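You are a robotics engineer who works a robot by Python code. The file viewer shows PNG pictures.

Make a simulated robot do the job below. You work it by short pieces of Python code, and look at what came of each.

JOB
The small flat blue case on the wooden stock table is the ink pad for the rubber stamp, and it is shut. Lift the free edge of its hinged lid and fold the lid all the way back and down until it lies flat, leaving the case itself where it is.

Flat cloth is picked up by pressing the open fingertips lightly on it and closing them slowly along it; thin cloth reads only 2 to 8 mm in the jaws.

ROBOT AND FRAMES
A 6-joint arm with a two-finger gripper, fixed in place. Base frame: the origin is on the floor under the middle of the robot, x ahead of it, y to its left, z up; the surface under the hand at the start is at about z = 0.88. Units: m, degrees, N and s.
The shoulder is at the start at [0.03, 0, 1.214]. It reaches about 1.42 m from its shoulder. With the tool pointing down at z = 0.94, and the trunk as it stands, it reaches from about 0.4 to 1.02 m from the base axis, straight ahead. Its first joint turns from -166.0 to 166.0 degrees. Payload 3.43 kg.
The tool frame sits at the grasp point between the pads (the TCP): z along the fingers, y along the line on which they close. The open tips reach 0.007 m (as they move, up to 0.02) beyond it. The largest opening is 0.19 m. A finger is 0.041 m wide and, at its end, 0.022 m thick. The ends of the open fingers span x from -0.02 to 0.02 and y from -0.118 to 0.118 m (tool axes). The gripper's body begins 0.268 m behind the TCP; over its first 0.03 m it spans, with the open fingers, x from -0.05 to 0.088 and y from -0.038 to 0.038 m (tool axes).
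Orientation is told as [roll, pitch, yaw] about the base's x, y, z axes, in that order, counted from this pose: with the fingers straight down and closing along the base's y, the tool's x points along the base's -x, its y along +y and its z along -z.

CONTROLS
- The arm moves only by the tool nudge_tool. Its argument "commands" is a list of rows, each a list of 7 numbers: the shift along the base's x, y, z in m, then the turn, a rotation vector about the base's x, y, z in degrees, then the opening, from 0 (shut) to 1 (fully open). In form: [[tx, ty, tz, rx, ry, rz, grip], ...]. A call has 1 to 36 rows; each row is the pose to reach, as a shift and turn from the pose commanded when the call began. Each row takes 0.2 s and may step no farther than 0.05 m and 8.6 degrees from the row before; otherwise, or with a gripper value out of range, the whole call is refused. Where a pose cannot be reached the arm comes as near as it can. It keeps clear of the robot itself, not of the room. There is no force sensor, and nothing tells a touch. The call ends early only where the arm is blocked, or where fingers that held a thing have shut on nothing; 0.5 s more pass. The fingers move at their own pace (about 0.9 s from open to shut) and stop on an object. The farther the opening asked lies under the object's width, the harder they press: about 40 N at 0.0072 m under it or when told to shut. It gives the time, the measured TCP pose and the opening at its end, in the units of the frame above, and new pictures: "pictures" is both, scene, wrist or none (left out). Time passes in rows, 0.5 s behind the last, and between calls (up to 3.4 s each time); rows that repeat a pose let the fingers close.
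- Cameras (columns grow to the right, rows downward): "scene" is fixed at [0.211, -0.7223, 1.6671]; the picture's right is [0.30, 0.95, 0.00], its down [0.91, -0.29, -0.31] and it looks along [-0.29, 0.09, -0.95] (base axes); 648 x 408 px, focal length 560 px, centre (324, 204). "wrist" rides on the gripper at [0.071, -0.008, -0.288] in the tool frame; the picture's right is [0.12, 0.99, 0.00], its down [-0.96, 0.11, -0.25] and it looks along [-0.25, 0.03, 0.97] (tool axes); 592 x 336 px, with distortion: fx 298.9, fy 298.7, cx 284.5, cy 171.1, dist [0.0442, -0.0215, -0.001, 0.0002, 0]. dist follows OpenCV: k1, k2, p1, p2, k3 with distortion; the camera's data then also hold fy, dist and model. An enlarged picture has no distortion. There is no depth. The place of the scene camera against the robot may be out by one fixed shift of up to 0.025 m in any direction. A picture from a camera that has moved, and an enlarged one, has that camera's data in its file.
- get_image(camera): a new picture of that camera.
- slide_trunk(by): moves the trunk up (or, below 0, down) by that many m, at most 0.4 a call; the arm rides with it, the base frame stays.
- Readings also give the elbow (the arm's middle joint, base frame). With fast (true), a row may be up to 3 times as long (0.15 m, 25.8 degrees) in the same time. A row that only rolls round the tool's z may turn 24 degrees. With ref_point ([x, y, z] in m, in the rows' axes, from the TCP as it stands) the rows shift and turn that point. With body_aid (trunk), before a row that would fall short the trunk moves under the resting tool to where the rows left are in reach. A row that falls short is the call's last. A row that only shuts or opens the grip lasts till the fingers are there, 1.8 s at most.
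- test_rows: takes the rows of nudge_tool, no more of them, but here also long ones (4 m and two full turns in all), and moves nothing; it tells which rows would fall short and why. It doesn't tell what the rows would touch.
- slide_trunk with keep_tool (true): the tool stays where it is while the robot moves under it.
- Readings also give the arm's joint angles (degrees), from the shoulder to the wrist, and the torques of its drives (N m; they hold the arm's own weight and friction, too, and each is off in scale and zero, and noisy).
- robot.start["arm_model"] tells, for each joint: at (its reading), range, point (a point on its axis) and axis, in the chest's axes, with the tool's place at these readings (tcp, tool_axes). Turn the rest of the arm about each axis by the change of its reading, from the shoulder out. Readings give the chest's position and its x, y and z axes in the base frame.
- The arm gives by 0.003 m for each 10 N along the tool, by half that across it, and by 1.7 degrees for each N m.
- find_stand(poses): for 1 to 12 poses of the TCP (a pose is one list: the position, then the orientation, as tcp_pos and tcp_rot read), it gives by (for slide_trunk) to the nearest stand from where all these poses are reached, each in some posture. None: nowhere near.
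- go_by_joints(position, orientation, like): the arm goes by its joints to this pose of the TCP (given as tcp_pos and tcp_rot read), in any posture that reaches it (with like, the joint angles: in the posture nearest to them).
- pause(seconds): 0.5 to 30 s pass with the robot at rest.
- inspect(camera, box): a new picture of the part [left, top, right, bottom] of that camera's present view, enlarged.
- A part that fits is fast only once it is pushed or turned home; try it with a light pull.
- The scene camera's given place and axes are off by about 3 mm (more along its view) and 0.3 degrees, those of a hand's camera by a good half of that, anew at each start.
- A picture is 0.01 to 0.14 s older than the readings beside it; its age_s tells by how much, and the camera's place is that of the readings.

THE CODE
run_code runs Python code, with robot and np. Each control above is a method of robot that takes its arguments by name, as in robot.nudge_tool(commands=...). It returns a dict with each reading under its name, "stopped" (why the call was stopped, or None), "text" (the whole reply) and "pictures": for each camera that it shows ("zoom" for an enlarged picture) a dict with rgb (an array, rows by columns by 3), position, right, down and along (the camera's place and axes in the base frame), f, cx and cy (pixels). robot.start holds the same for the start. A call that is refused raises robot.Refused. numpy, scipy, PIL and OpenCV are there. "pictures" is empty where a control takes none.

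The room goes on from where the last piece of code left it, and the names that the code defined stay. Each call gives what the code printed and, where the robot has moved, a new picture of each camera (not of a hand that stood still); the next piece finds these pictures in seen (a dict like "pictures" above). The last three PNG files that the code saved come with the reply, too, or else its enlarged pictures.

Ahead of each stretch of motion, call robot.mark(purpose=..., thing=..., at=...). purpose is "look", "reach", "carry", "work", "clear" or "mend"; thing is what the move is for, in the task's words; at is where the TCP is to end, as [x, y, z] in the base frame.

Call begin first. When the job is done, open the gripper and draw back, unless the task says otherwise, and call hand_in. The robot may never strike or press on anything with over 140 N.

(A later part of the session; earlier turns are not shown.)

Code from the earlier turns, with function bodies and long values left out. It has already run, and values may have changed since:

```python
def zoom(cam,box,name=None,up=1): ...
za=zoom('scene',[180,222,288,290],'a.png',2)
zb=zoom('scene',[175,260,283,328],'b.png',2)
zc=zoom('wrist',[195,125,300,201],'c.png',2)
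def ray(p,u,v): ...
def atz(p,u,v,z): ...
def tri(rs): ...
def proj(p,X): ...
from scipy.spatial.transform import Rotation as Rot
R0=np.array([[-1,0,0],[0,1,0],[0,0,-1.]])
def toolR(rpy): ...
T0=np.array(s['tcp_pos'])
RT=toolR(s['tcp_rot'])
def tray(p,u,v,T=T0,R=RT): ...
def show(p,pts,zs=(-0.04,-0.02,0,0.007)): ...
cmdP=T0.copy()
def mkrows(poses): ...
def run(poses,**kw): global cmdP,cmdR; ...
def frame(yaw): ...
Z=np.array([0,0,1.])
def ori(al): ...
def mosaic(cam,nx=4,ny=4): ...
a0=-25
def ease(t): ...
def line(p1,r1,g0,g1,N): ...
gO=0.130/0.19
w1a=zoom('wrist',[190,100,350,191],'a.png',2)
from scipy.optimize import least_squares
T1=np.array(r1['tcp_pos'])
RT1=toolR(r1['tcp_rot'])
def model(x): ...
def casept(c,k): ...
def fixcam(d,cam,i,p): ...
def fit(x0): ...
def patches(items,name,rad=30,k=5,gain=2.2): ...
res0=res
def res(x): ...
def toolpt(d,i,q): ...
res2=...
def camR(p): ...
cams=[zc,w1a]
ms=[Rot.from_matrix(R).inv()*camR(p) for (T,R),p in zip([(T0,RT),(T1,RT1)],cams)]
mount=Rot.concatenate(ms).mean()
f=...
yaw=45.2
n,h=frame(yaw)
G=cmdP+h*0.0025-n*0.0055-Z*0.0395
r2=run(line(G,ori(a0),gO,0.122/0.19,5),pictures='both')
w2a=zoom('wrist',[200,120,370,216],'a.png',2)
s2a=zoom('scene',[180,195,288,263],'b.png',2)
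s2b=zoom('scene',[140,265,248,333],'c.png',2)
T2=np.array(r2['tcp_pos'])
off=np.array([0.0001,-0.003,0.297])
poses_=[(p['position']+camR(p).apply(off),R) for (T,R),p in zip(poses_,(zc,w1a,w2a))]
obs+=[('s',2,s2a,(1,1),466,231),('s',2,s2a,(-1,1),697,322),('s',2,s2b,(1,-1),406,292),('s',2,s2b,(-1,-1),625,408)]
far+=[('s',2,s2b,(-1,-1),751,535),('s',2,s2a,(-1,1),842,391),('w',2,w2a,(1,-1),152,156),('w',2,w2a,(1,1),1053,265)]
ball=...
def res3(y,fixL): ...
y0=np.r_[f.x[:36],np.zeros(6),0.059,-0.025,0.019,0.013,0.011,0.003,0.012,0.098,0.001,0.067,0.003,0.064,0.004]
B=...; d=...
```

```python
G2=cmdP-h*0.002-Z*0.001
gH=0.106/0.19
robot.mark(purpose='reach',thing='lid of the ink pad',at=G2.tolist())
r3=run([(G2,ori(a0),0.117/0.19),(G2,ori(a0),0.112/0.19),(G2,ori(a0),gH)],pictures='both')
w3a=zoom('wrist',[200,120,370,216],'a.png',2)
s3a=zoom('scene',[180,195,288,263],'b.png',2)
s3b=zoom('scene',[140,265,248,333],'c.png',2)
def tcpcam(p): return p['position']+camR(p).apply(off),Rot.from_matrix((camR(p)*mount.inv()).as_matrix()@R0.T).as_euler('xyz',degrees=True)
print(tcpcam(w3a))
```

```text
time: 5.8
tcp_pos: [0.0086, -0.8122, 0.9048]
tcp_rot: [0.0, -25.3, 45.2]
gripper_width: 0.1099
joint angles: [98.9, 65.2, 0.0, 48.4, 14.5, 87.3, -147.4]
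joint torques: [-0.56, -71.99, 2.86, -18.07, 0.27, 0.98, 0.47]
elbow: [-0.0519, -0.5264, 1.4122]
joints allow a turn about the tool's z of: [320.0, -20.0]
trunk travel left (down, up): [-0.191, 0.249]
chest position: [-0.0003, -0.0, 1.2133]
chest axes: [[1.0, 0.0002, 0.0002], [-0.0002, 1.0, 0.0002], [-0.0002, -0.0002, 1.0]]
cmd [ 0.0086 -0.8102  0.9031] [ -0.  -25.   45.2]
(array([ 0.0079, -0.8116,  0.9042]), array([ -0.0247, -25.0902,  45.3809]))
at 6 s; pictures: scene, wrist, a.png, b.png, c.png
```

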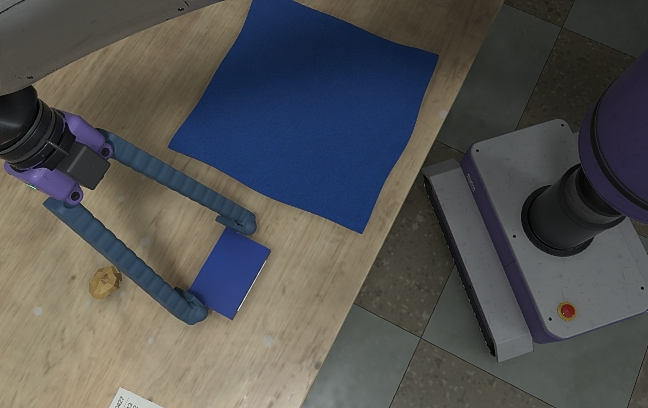

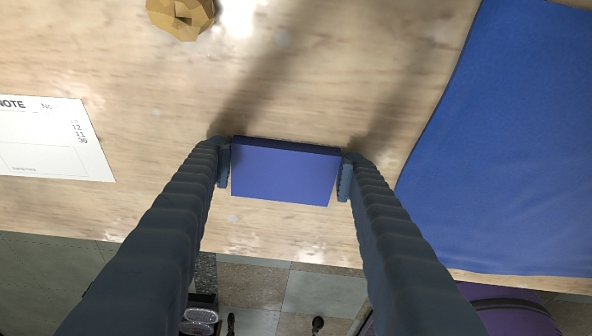

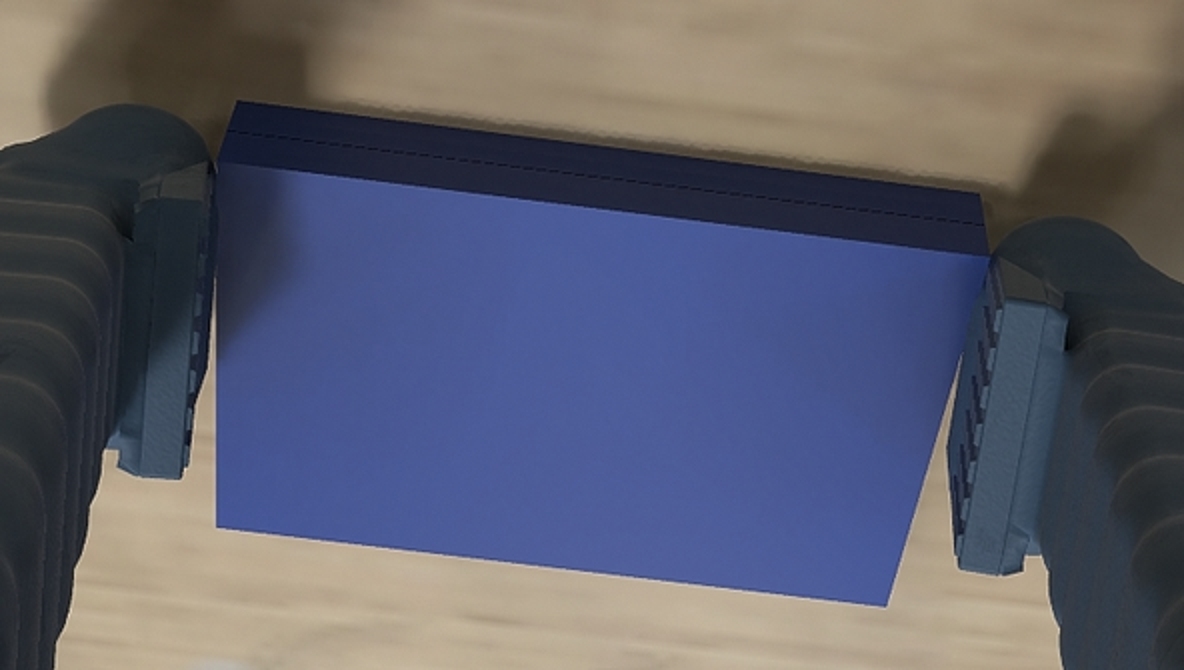

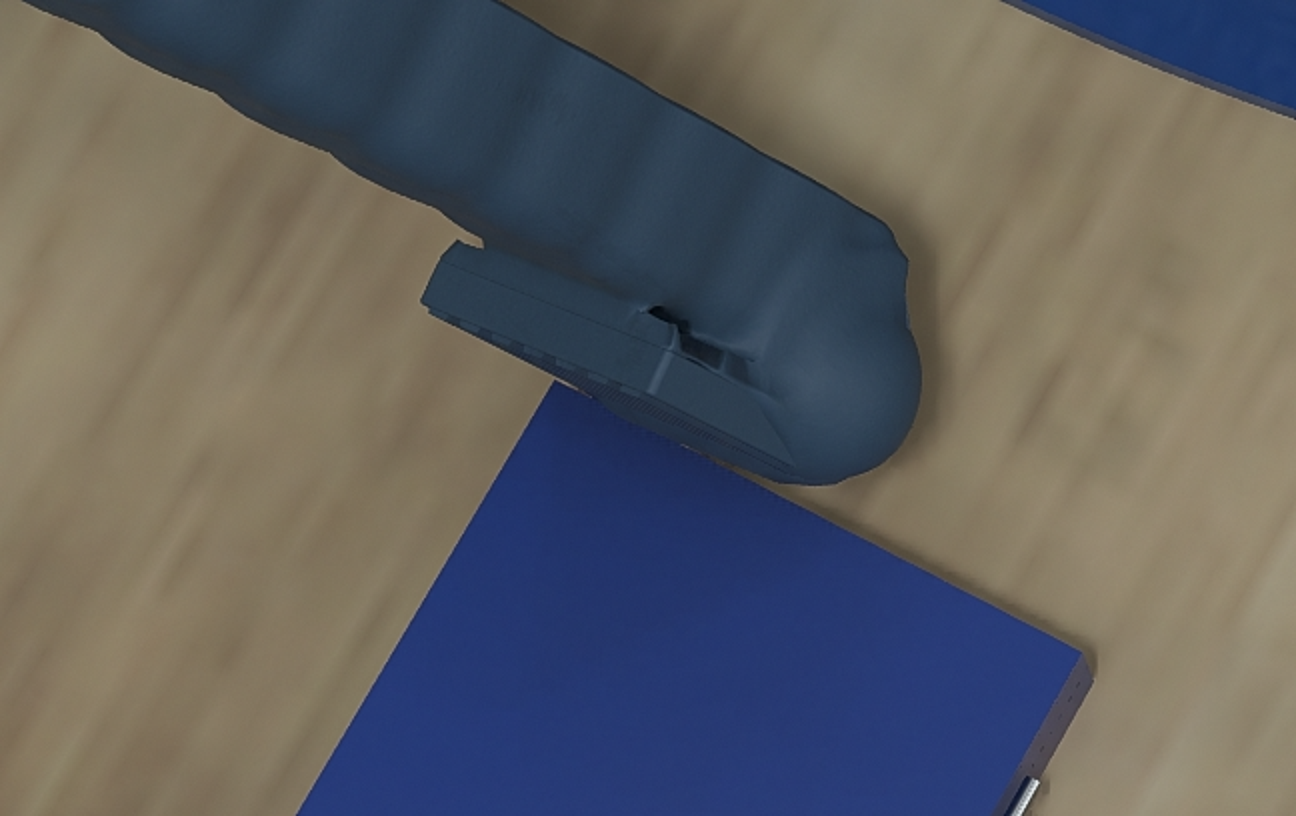

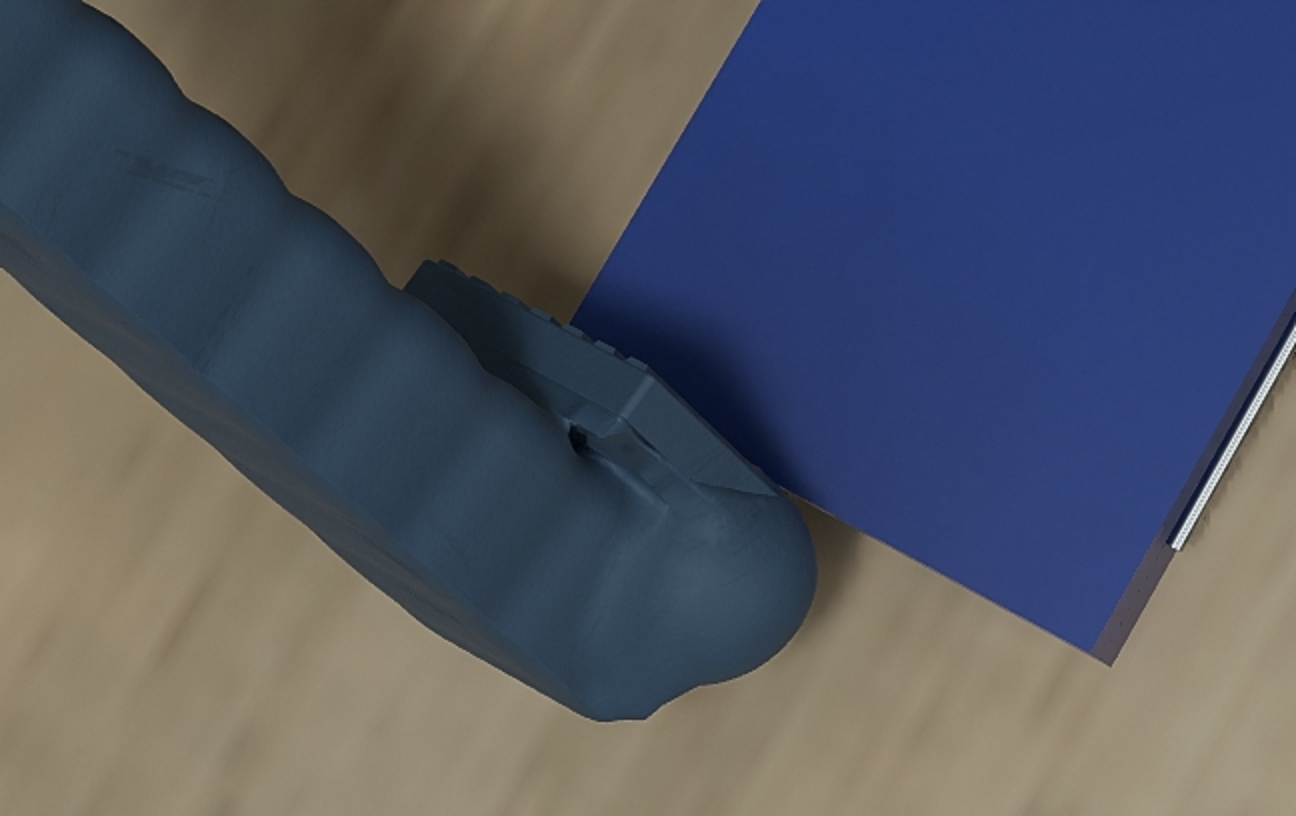

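```python
cc=d['case'][:3].copy()
for p,u,v in ((za,1030,455),(zb,752,608),(s3a,1033,779),(s3b,1174,548)):
    print(B@(atz(fixcam(d,'s',0,p),u/2,v/2,cc[2]-0.0078)-cc))
tcp_act=np.array([0.0079,-0.8114,0.9040])
dcmd=cmdP-tcp_act
hinge=cc+n*0.0370-Z*0.0078
Hc=hinge+dcmd; Gc=cmdP.copy()
def rigid(th):
    return (Hc+Rot.from_rotvec(h*np.radians(th)).apply(Gc-Hc),ori(a0+th),gH)
ps=[rigid(t) for t in (2,6,12,18,24,28,30)]
robot.mark(purpose='work',thing='lid of the ink pad',at=ps[-1][0].tolist())
r4=run(ps,pictures='both')
w4a=zoom('wrist',[190,90,390,216],'a.png',2)
s4a=zoom('scene',[150,195,330,335],'b.png',2)
print(tcpcam(w4a))
```

```text
[ 0.037   0.04   -0.0078]
[ 0.0371 -0.0402 -0.0078]
[ 0.0374  0.0402 -0.0078]
[ 0.0373 -0.0401 -0.0078]
time: 7.7
tcp_pos: [0.0214, -0.7982, 0.9304]
tcp_rot: [0.1, 5.0, 45.1]
gripper_width: 0.1099
joint angles: [88.8, 43.1, 0.0, 88.9, -5.1, 44.5, -130.4]
joint torques: [1.23, -59.82, 2.7, -16.03, -0.21, -0.15, 0.3]
elbow: [0.0375, -0.4244, 1.5986]
joints allow a turn about the tool's z of: [300.0, -40.0]
trunk travel left (down, up): [-0.191, 0.249]
chest position: [0.0, 0.0001, 1.2132]
chest axes: [[1.0, 0.0001, -0.0001], [-0.0001, 1.0, 0.0001], [0.0001, -0.0001, 1.0]]
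cmd [ 0.02   -0.7987  0.9283] [-0.   5.  45.2]
(array([ 0.0205, -0.7982,  0.93  ]), array([ 0.1313,  5.0977, 45.1918]))
at 8 s; pictures: scene, wrist, a.png, b.png
```

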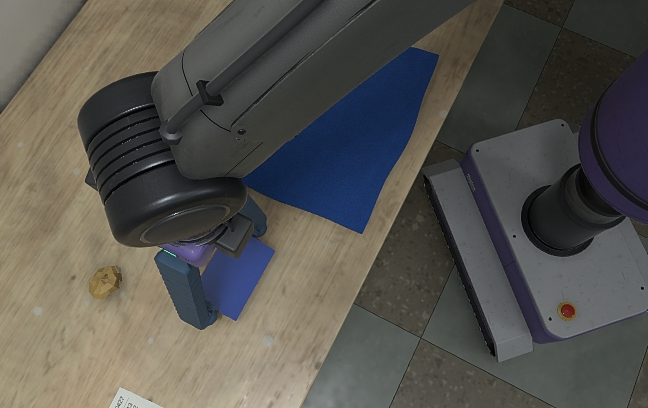

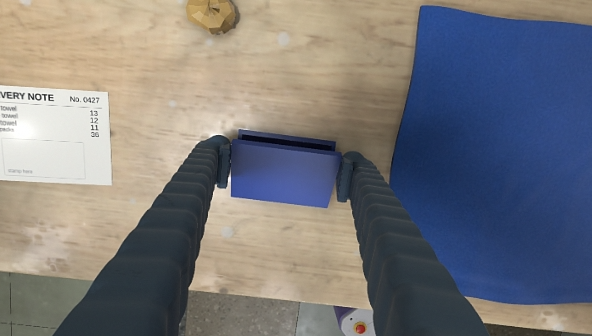

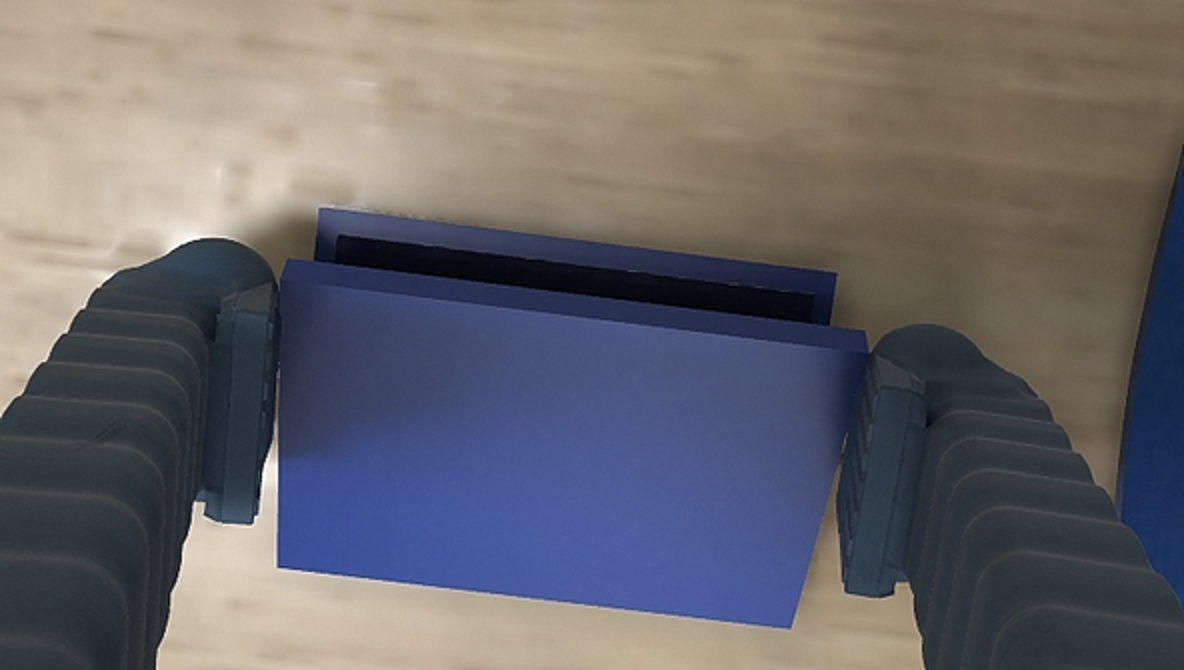

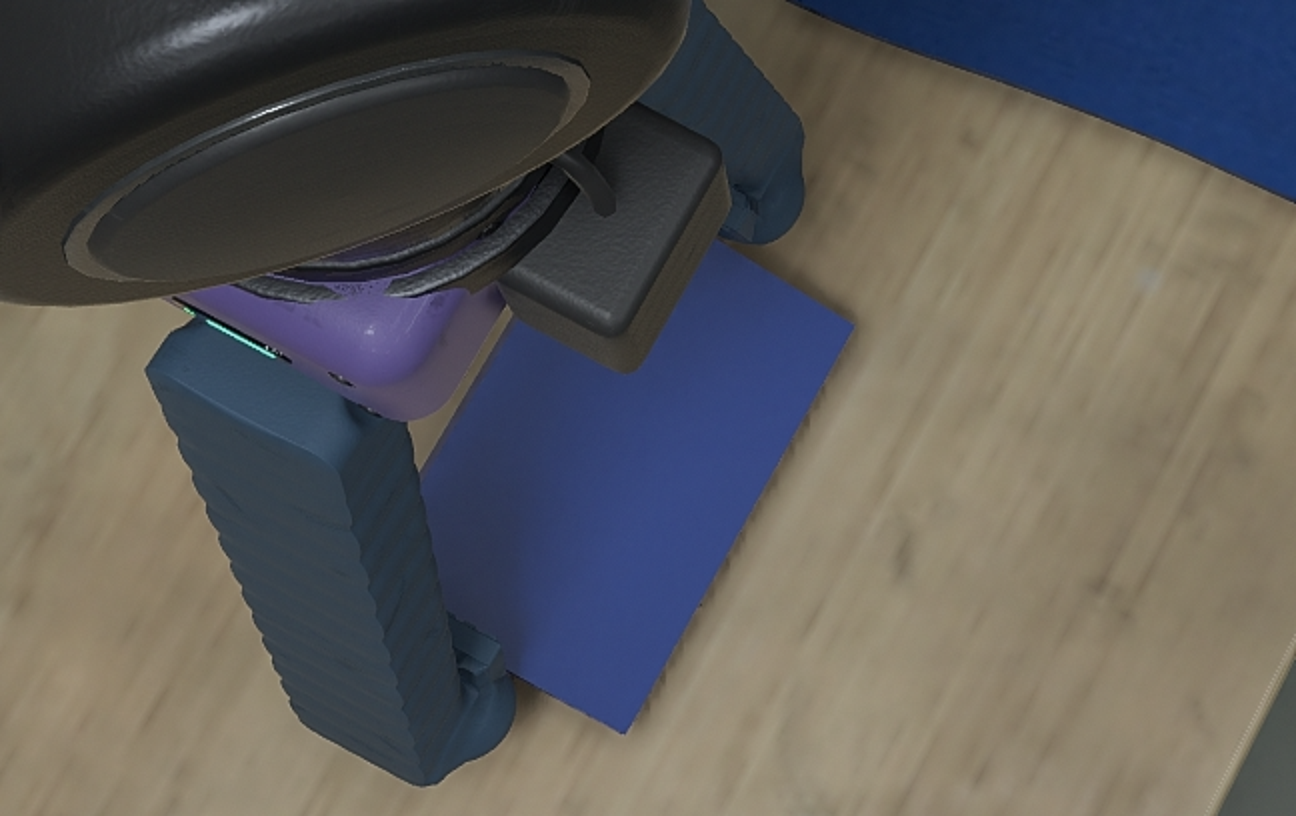

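```python
def wfix(p):
    q=dict(p);R=(camR(p)*mount.inv()).as_matrix();M=Rot.from_rotvec(R@d['wr'],degrees=True).as_matrix()
    q['position']=p['position']+R@d['ws']
    for a in ('right','down','along'): q[a]=M@p[a]
    return q
bc=[B@(atz(wfix(w4a),u/2,v/2,cc[2]-0.0078)-cc) for u,v in ((319,208),(837,273))]
print(bc)
Cc=cc-n*0.028+dcmd      # pinch point, lid shut
def pose(th,al,g,dz=0):
    c=Hc+Rot.from_rotvec(h*np.radians(th)).apply(Cc-Hc)
    return (c+Rot.from_rotvec(h*np.radians(al-a0)).apply(Gc-Cc)+Z*dz,ori(al),g)
seq=[(33,8),(39,14),(46,21),(54,29),(62,37),(70,45),(78,53),(86,61),(94,69),(101,75),(108,79),(115,80),(121,80),(125,80)]
ps=[pose(t,a,gH,-0.001*min(1,(i+1)/4)) for i,(t,a) in enumerate(seq)]
t=robot.test_rows(commands=mkrows(ps))['text'];print(t)
if 'every row' in t and abs(bc[0][0]+0.036)<0.005:
    robot.mark(purpose='work',thing='lid of the ink pad',at=ps[-1][0].tolist())
    r5=run(ps,pictures='both')
    w5a=zoom('wrist',[170,70,410,226],'a.png',2)
    s5a=zoom('scene',[160,205,340,355],'b.png',2)
    print(tcpcam(w5a))
```

```text
[array([-0.0317, -0.0538, -0.0078]), array([-0.0312,  0.0565, -0.0078])]
every row is in reach
time: 11.0
tcp_pos: [0.0845, -0.7361, 0.9233]
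tcp_rot: [0.0, 80.1, 45.0]
gripper_width: 0.1099
joint angles: [52.5, 63.5, 0.0, 118.3, -97.9, 80.3, 1.9]
joint torques: [2.38, -58.28, 2.41, -1.1, 0.15, 2.18, 0.43]
elbow: [0.3524, -0.4194, 1.4285]
joints allow a turn about the tool's z of: [170.0, -170.0]
trunk travel left (down, up): [-0.191, 0.249]
chest position: [0.0001, -0.0009, 1.2118]
chest axes: [[1.0, 0.0, -0.0007], [0.0, 1.0, 0.0001], [0.0007, -0.0001, 1.0]]
cmd [ 0.083  -0.7352  0.9211] [-0.  80.  45.2]
(array([ 0.0824, -0.7356,  0.9229]), array([ 0.5565, 80.1709, 45.6751]))
at 11 s; pictures: scene, wrist, a.png, b.png
```

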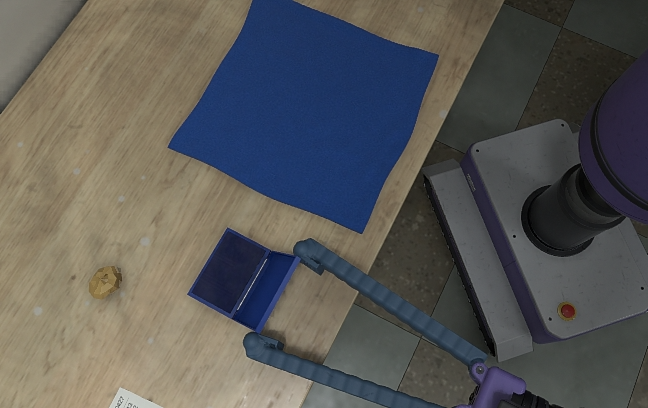

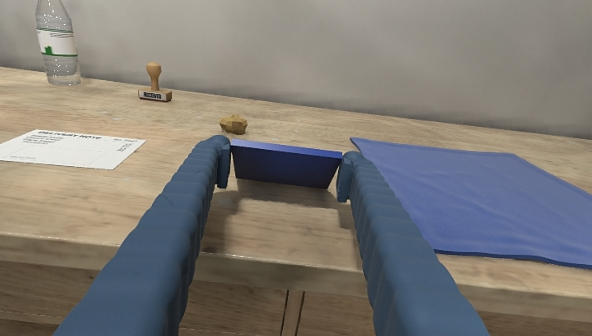

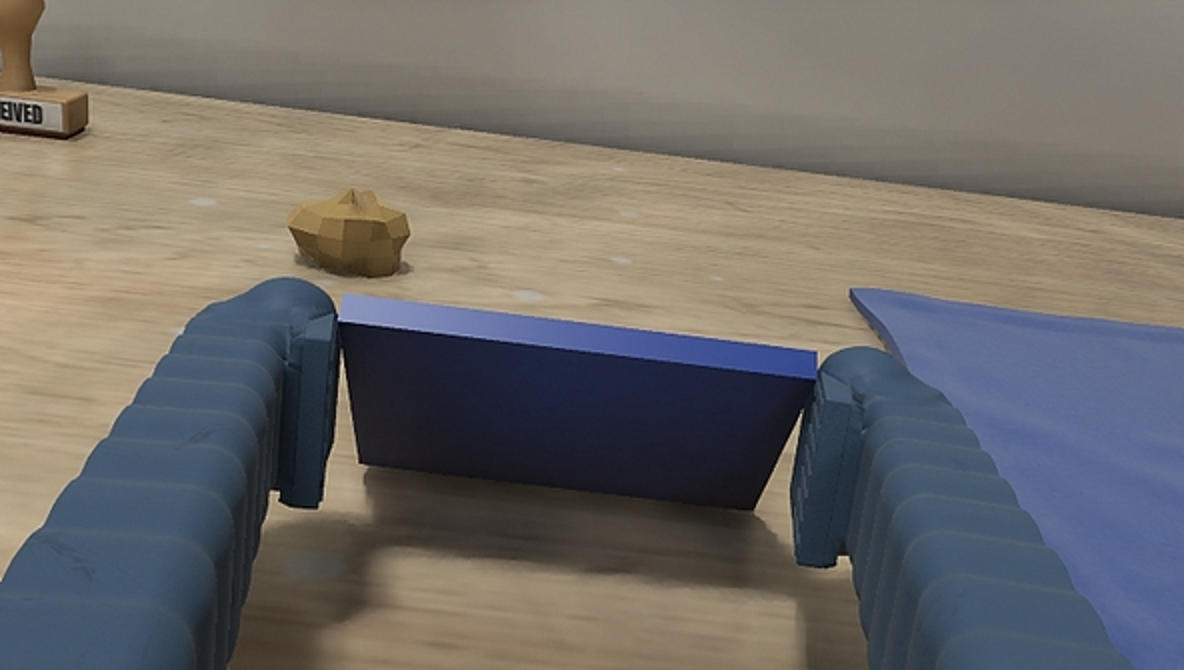

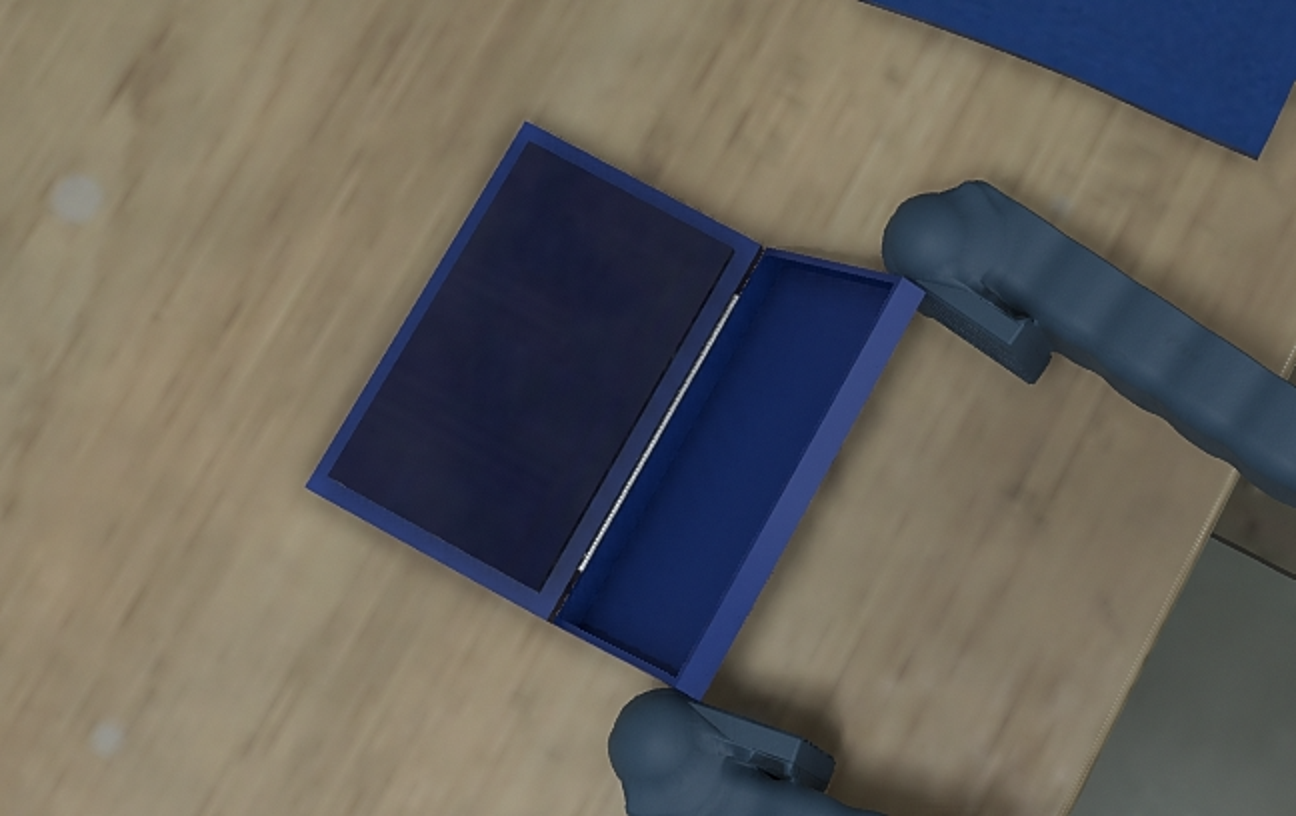

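```python
ztab=cc[2]-0.0157
def lidpt(x,r,sh,t):
    # x: hinge x,y,z,yaw,theta ; r from hinge toward free edge, t toward lid's outer face
    nn,hh=frame(x[3]);return x[:3]+Rot.from_rotvec(hh*np.radians(x[4])).apply(-nn*r+Z*t)+hh*sh*0.055
def basept(x,r,sh):
    nn,hh=frame(x[3]);p=x[:3]-nn*r+hh*sh*0.055
    if r>0.05:p[2]=ztab+0.0079
    return p
def fitlid(ob,th0):
    def rs(x):
        o=[]
        for p,k,u,v in ob:
            X=lidpt(x,*k) if len(k)==3 else basept(x,*k)
            o+=list(proj(p,X)*2-[u,v])
        return np.array(o)
    f=least_squares(rs,np.r_[hinge,45,th0],x_scale='jac');print(f.x,'hinge shift',B@(f.x[:3]-hinge));print(f.fun.round(1));return f.x
sp=fixcam(d,'s',0,s5a);wp=wfix(w5a)
x5=fitlid([(sp,(0.073,1),526,122),(sp,(0.073,-1),306,486),(sp,(0.001,1),760,245),(sp,(0.001,-1),547,618),
 (sp,(0.073,1,0),903,277),(sp,(0.073,1,0.0078),925,292),(sp,(0.073,-1,0),675,686),(sp,(0.073,-1,0.0078),700,700),
 (wp,(0.073,-1,0),343,294),(wp,(0.073,-1,0.0078),338,321),(wp,(0.073,1,0),817,351),(wp,(0.073,1,0.0078),816,380),(wp,(0.001,-1,0.0078),359,463),(wp,(0.001,1,0.0078),754,510)],125)
Tt=tcpcam(w5a)[0];Rt=(camR(w5a)*mount.inv()).as_matrix()
print('corner in tool now',Rt.T@(lidpt(x5,0.073,0,0.0078)-Tt))
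print('corner in tool at start',(ori(a0).as_matrix()@R0).T@(cc-n*0.0357-tcp_act))
print(Tt-cmdP, ztab)
```

```text
[  0.0461  -0.7723   0.8877  44.6062 127.6922] hinge shift [-0.0004  0.0013  0.0013]
[-0.1 -2.5 -0.4 -0.2  1.1 -3.2 -0.5  0.3  0.5 -3.2  1.6 -2.4  1.1 -1.7
  1.4 -1.3 -3.1 -1.9 -4.3 -0.4 -1.3  0.6 -0.5  0.6 -3.2  0.3 -2.3  1.7]
corner in tool now [ 0.0177 -0.0007 -0.0023]
corner in tool at start [ 0.0201 -0.0009  0.0014]
[-0.0007 -0.0004  0.0017] 0.8785023252603591
at 11 s; pictures: none, as the robot has not moved
```

```python
dc=cmdP-Tt
x5c=x5.copy();x5c[2]=hinge[2]+0.0005
piv=lidpt(x5c,0.0695,0,0.0070);Gn=cmdP.copy();th5=x5[4]
def pose2(th,al,g):
    x=x5c.copy();x[4]=th
    return (lidpt(x,0.0695,0,0.0070)+dc+Rot.from_rotvec(h*np.radians(al-80)).apply(Gn-dc-piv),ori(al),g)
seq=[(130,79),(134,75),(138,68),(141,60),(144,52),(147,44),(149,36),(152,28),(155,20),(158,12),(161,5),(163,1),(164,0)]
ps=[pose2(t,a,gH) for t,a in seq]
cl=[p[0][2]-dc[2]-0.0169*np.cos(np.radians(a))-0.0205*np.sin(np.radians(a))-ztab for p,(t,a) in zip(ps,seq)]
print(np.array(cl))
t=robot.test_rows(commands=mkrows(ps))['text'];print(t)
if 'every row' in t and min(cl)>0.0025:
    robot.mark(purpose='work',thing='lid of the ink pad',at=ps[-1][0].tolist())
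    r6=run(ps,pictures='both')
    w6a=zoom('wrist',[150,10,430,216],'a.png',2)
    s6a=zoom('scene',[160,205,340,365],'b.png',2)
    print(tcpcam(w6a))
```

```text
[0.0191 0.015  0.0107 0.0079 0.0057 0.0041 0.0043 0.004  0.0042 0.0049
 0.0054 0.0054 0.0049]
every row is in reach
time: 14.2
tcp_pos: [0.1048, -0.7124, 0.9006]
tcp_rot: [0.1, 0.0, 44.8]
gripper_width: 0.1084
joint angles: [83.9, 40.7, 0.0, 99.3, 0.0, 40.1, -128.8]
joint torques: [2.03, -55.75, 2.32, -14.4, -0.12, 0.01, 0.46]
elbow: [0.0724, -0.4039, 1.618]
joints allow a turn about the tool's z of: [300.0, -40.0]
trunk travel left (down, up): [-0.191, 0.249]
chest position: [0.0, -0.0005, 1.2137]
chest axes: [[1.0, -0.0001, -0.0001], [0.0001, 1.0, 0.0], [0.0001, 0.0, 1.0]]
cmd [ 0.1059 -0.7124  0.8985] [ 0.   0.  45.2]
(array([ 0.1053, -0.7127,  0.8991]), array([ 0.0776, -0.0012, 44.9837]))
at 14 s; pictures: scene, wrist, a.png, b.png
```

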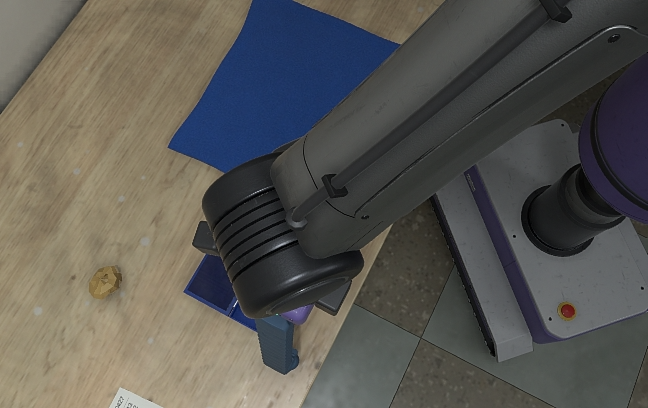

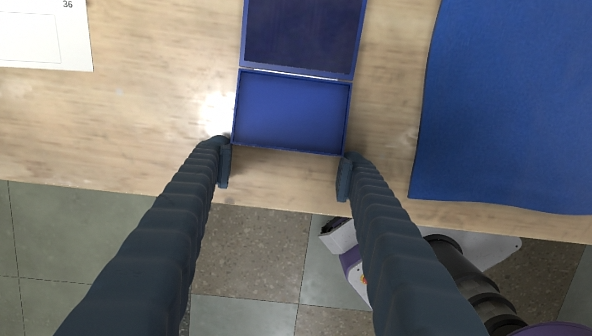

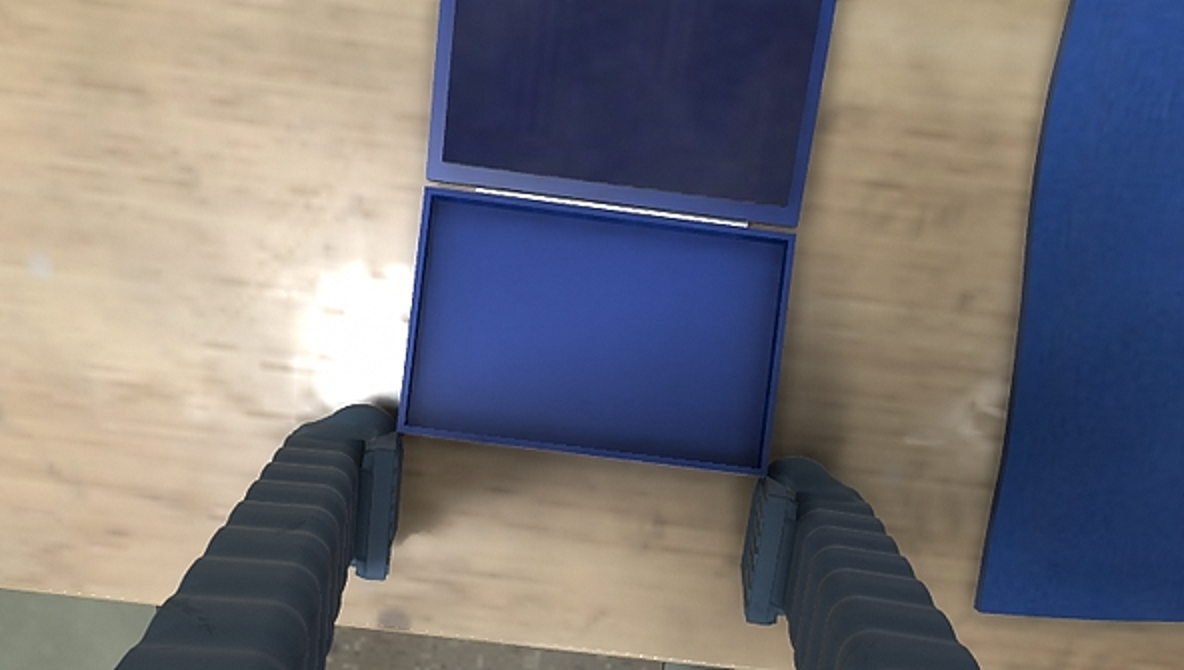

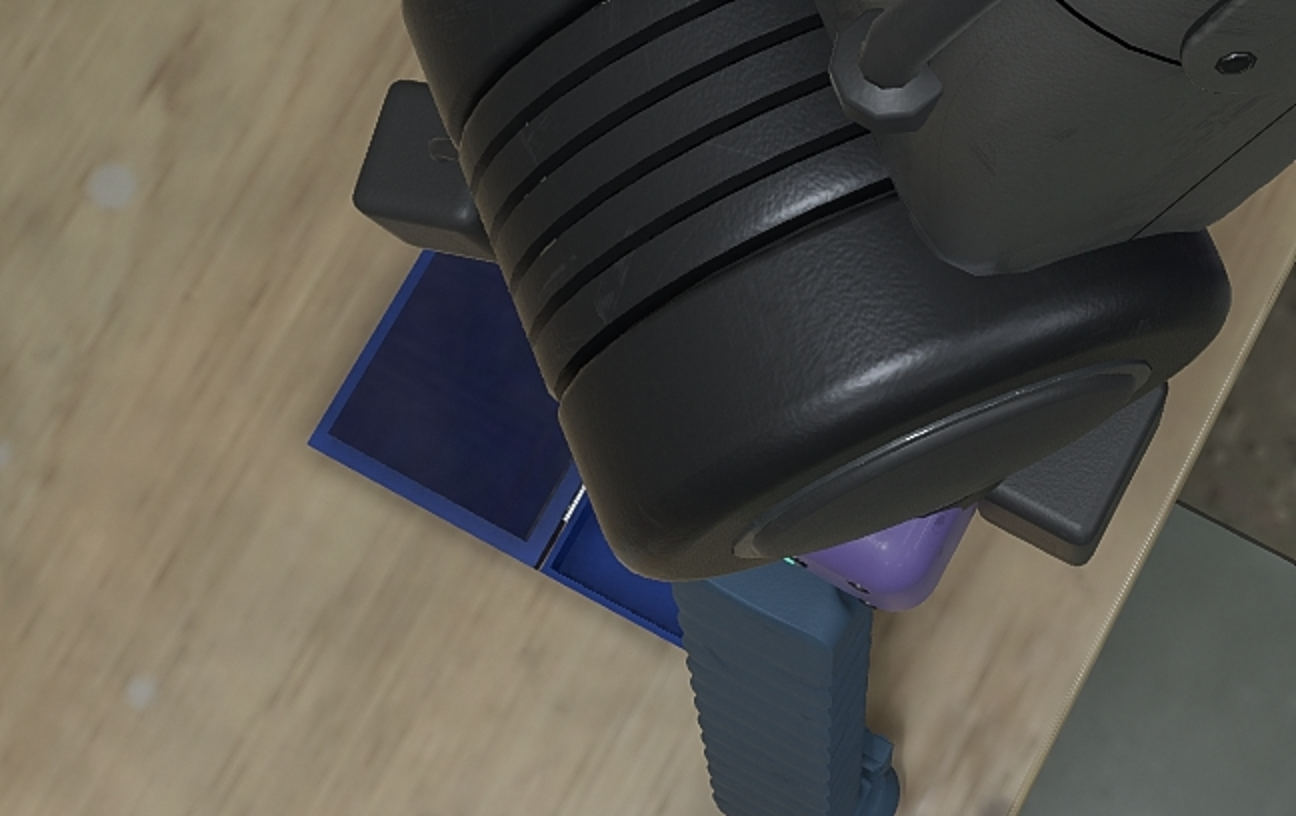

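```python
w6b=zoom('wrist',[200,55,380,165],'a.png',2)
sp=fixcam(d,'s',0,s6a);wp=wfix(w6a)
x6=fitlid([(sp,(0.073,-1),307,442),(sp,(0.001,-1),535,567),(sp,(0.001,-1,0),541,570),
 (wp,(0.001,-1),426,179),(wp,(0.001,1),797,227),(wp,(0.001,-1,0),425,186),(wp,(0.001,1,0),796,234),(wp,(0.073,-1,0),397,432),(wp,(0.073,1,0),767,476)],165)
```

```text
[  0.0408  -0.7767   0.886   44.8807 166.5654] hinge shift [-0.0072  0.002  -0.0004]
[-0.1  1.4 -1.1 -0.1 -0.9  0.3  0.6  0.5  0.5  0.5  0.9  0.5  0.5  0.4
  0.2 -0.8 -0.1  0.1]
at 14 s; pictures: a.png
```

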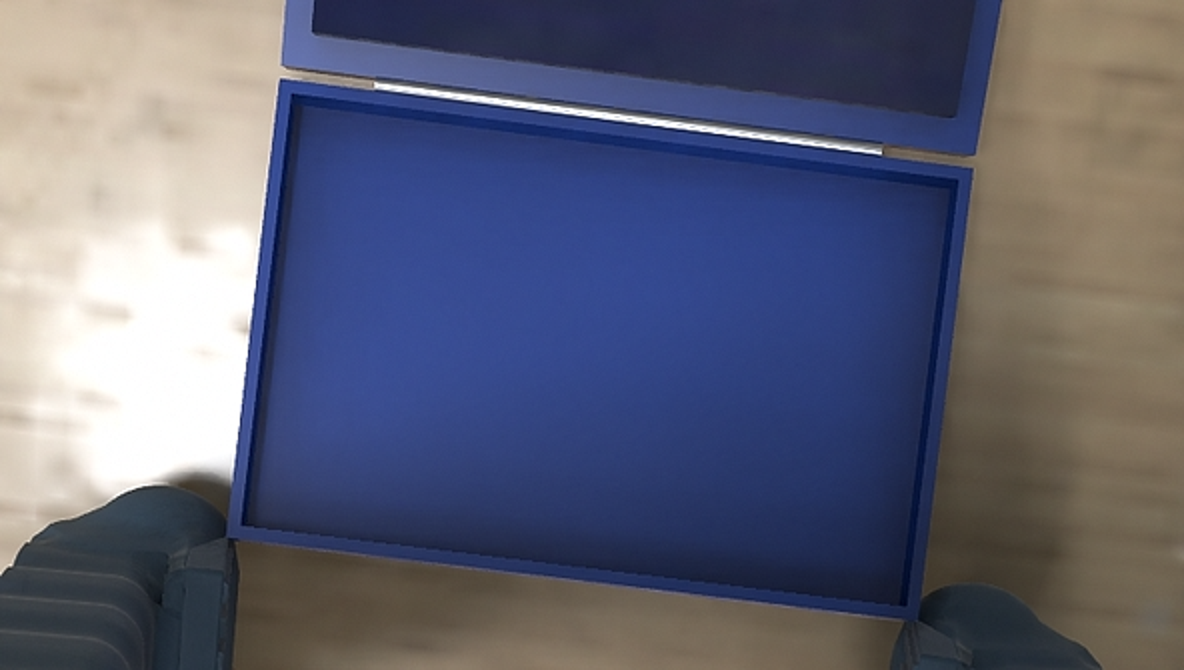

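```python
p0=cmdP.copy()
ps=[(p0+n*0.001,ori(0),0.120/0.19),(p0+n*0.002+Z*0.005,ori(0),0.125/0.19),(p0+n*0.002+Z*0.018,ori(0),0.125/0.19),(p0-n*0.001+Z*0.029,ori(0),0.125/0.19),(p0-n*0.005+Z*0.032,ori(0),0.125/0.19)]
robot.mark(purpose='clear',thing='lid of the ink pad',at=ps[-1][0].tolist())
r7=run(ps,pictures='both')
w7a=zoom('wrist',[200,55,380,165],'a.png',2)
s7a=zoom('scene',[160,205,340,365],'b.png',2)
print(tcpcam(w7a))
```

```text
time: 15.7
tcp_pos: [0.1029, -0.7158, 0.9327]
tcp_rot: [0.0, -0.1, 45.2]
gripper_width: 0.1252
joint angles: [84.2, 38.6, 0.0, 98.0, 0.1, 43.5, -129.5]
joint torques: [0.25, -54.9, 2.47, -15.22, -0.21, 0.16, 0.42]
elbow: [0.0688, -0.3913, 1.6306]
joints allow a turn about the tool's z of: [300.0, -40.0]
trunk travel left (down, up): [-0.191, 0.249]
chest position: [-0.0002, -0.0006, 1.2137]
chest axes: [[1.0, -0.0001, 0.0001], [0.0001, 1.0, 0.0001], [-0.0001, -0.0001, 1.0]]
cmd [ 0.1024 -0.716   0.9305] [ 0.   0.  45.2]
(array([ 0.1016, -0.7157,  0.9316]), array([ 0.0672,  0.0572, 45.2109]))
at 16 s; pictures: scene, wrist, a.png, b.png
```

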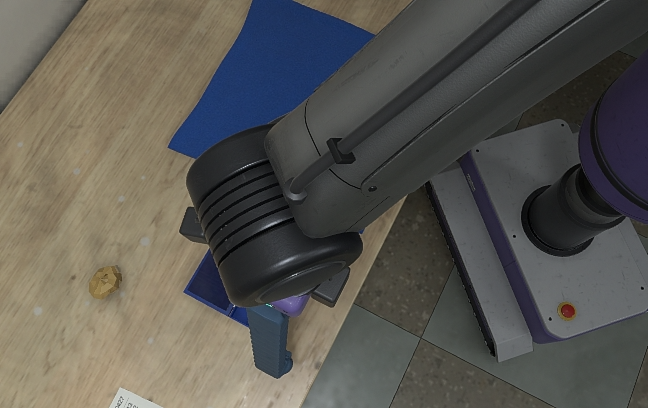

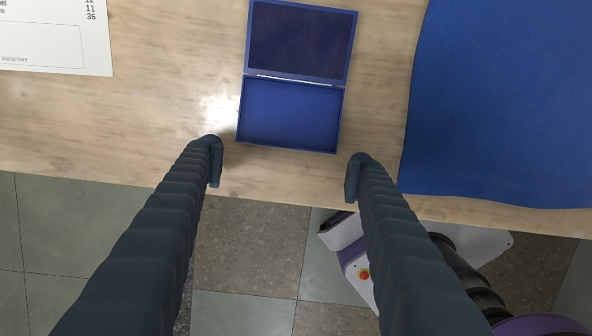

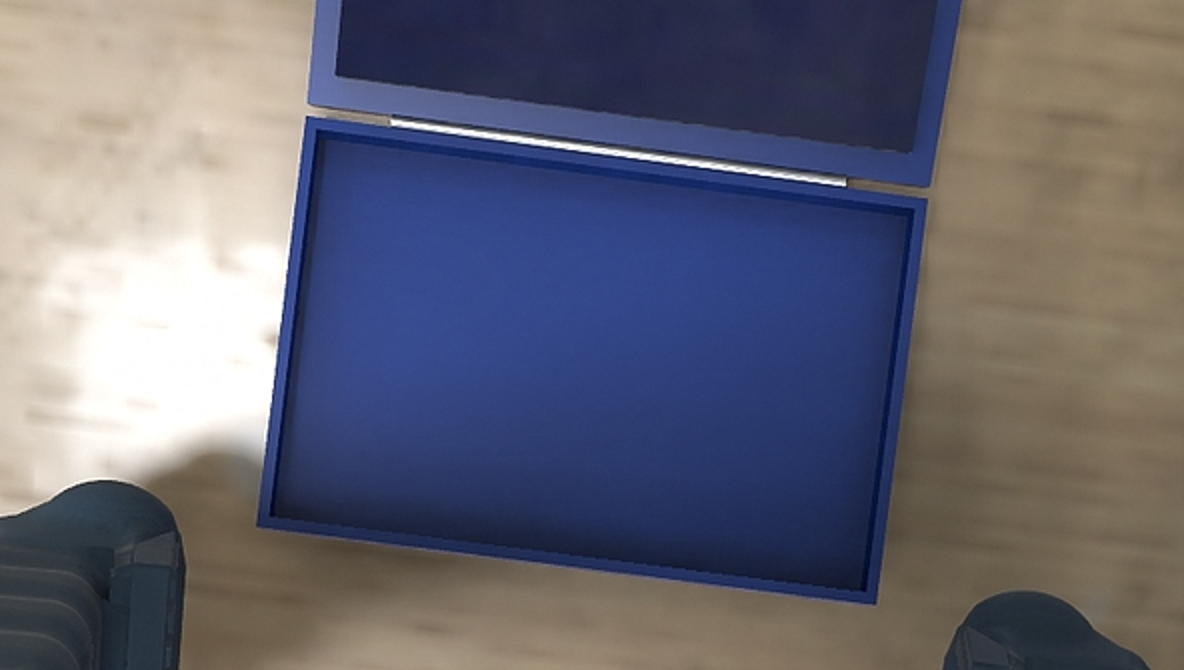

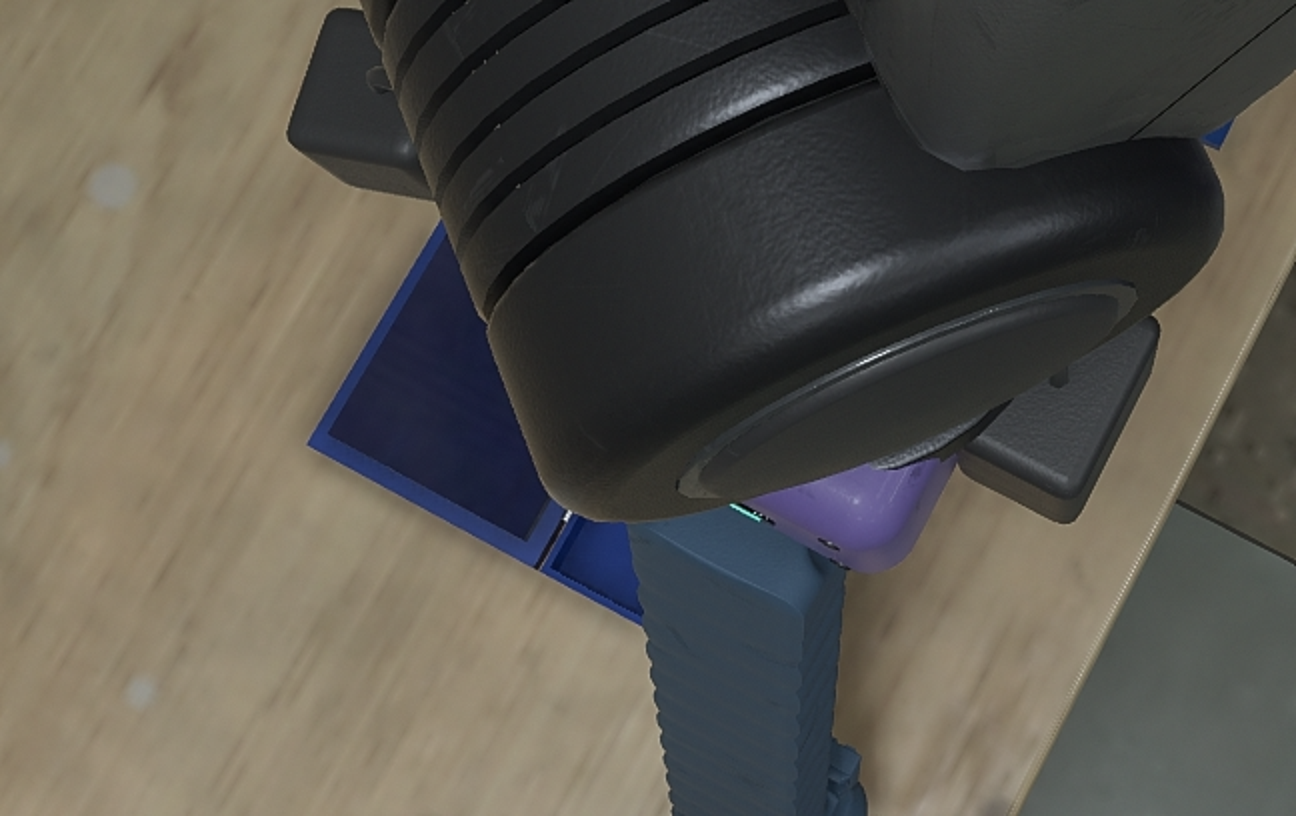

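```python
sp=fixcam(d,'s',0,s7a);wp=wfix(w7a)
x7=fitlid([(sp,(0.073,-1),307,442),(sp,(0.001,-1),535,567),(sp,(0.001,-1,0),541,570),
 (wp,(0.001,-1),307,103),(wp,(0.001,1),930,187),(wp,(0.001,-1,0),305,116),(wp,(0.001,1,0),928,199),(wp,(0.073,-1,0),256,526),(wp,(0.073,1,0),877,604)],165)
edge=lidpt(x7,0.072,0,0);T7=tcpcam(w7a)[0]
print(edge,B@(edge-T7))
```

```text
[  0.0402  -0.7774   0.8851  44.93   165.8976] hinge shift [-0.0082  0.0019 -0.0013]
[-3.2  0.2 -3.6 -1.1 -3.5 -0.8  0.8  2.8 -1.1  0.9  1.6  1.5 -0.8  0.4
  0.5  0.5  0.6  0.1]
[ 0.0896 -0.7281  0.9027] [-0.0172 -0.0002 -0.0289]
at 16 s; pictures: none, as the robot has not moved
```

```python
p0=cmdP.copy();gP=0.060/0.19
pe=p0-n*0.0155;pe[2]=0.9037
ps=[(p0-n*0.005,ori(0),0.095/0.19),(p0-n*0.012-Z*0.001,ori(0),gP),(p0-n*0.0165-Z*0.004,ori(0),gP),(p0-n*0.0175-Z*0.010,ori(0),gP),(p0-n*0.0165-Z*0.017,ori(0),gP),(p0-n*0.0157-Z*0.023,ori(0),gP),(pe,ori(0),gP)]
robot.mark(purpose='work',thing='lid of the ink pad',at=pe.tolist())
r8=run(ps,pictures='both')
w8a=zoom('wrist',[200,65,380,175],'a.png',2)
s8a=zoom('scene',[160,205,340,365],'b.png',2)
print(tcpcam(w8a))
```

```text
time: 17.4
tcp_pos: [0.0918, -0.7277, 0.9079]
tcp_rot: [0.1, -0.1, 45.3]
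gripper_width: 0.0599
joint angles: [85.2, 41.3, 0.0, 96.8, 0.1, 42.1, -130.6]
joint torques: [2.2, -52.62, 2.51, -13.36, -0.57, -0.95, 0.39]
elbow: [0.0642, -0.4091, 1.6136]
joints allow a turn about the tool's z of: [300.0, -40.0]
trunk travel left (down, up): [-0.191, 0.249]
chest position: [0.0001, -0.0003, 1.2138]
chest axes: [[1.0, -0.0001, -0.0001], [0.0001, 1.0, -0.0002], [0.0001, 0.0002, 1.0]]
cmd [ 0.0915 -0.727   0.9037] [ 0.   0.  45.2]
(array([ 0.091 , -0.7272,  0.9065]), array([ 0.0167, -0.1595, 45.2769]))
at 17 s; pictures: scene, wrist, a.png, b.png
```

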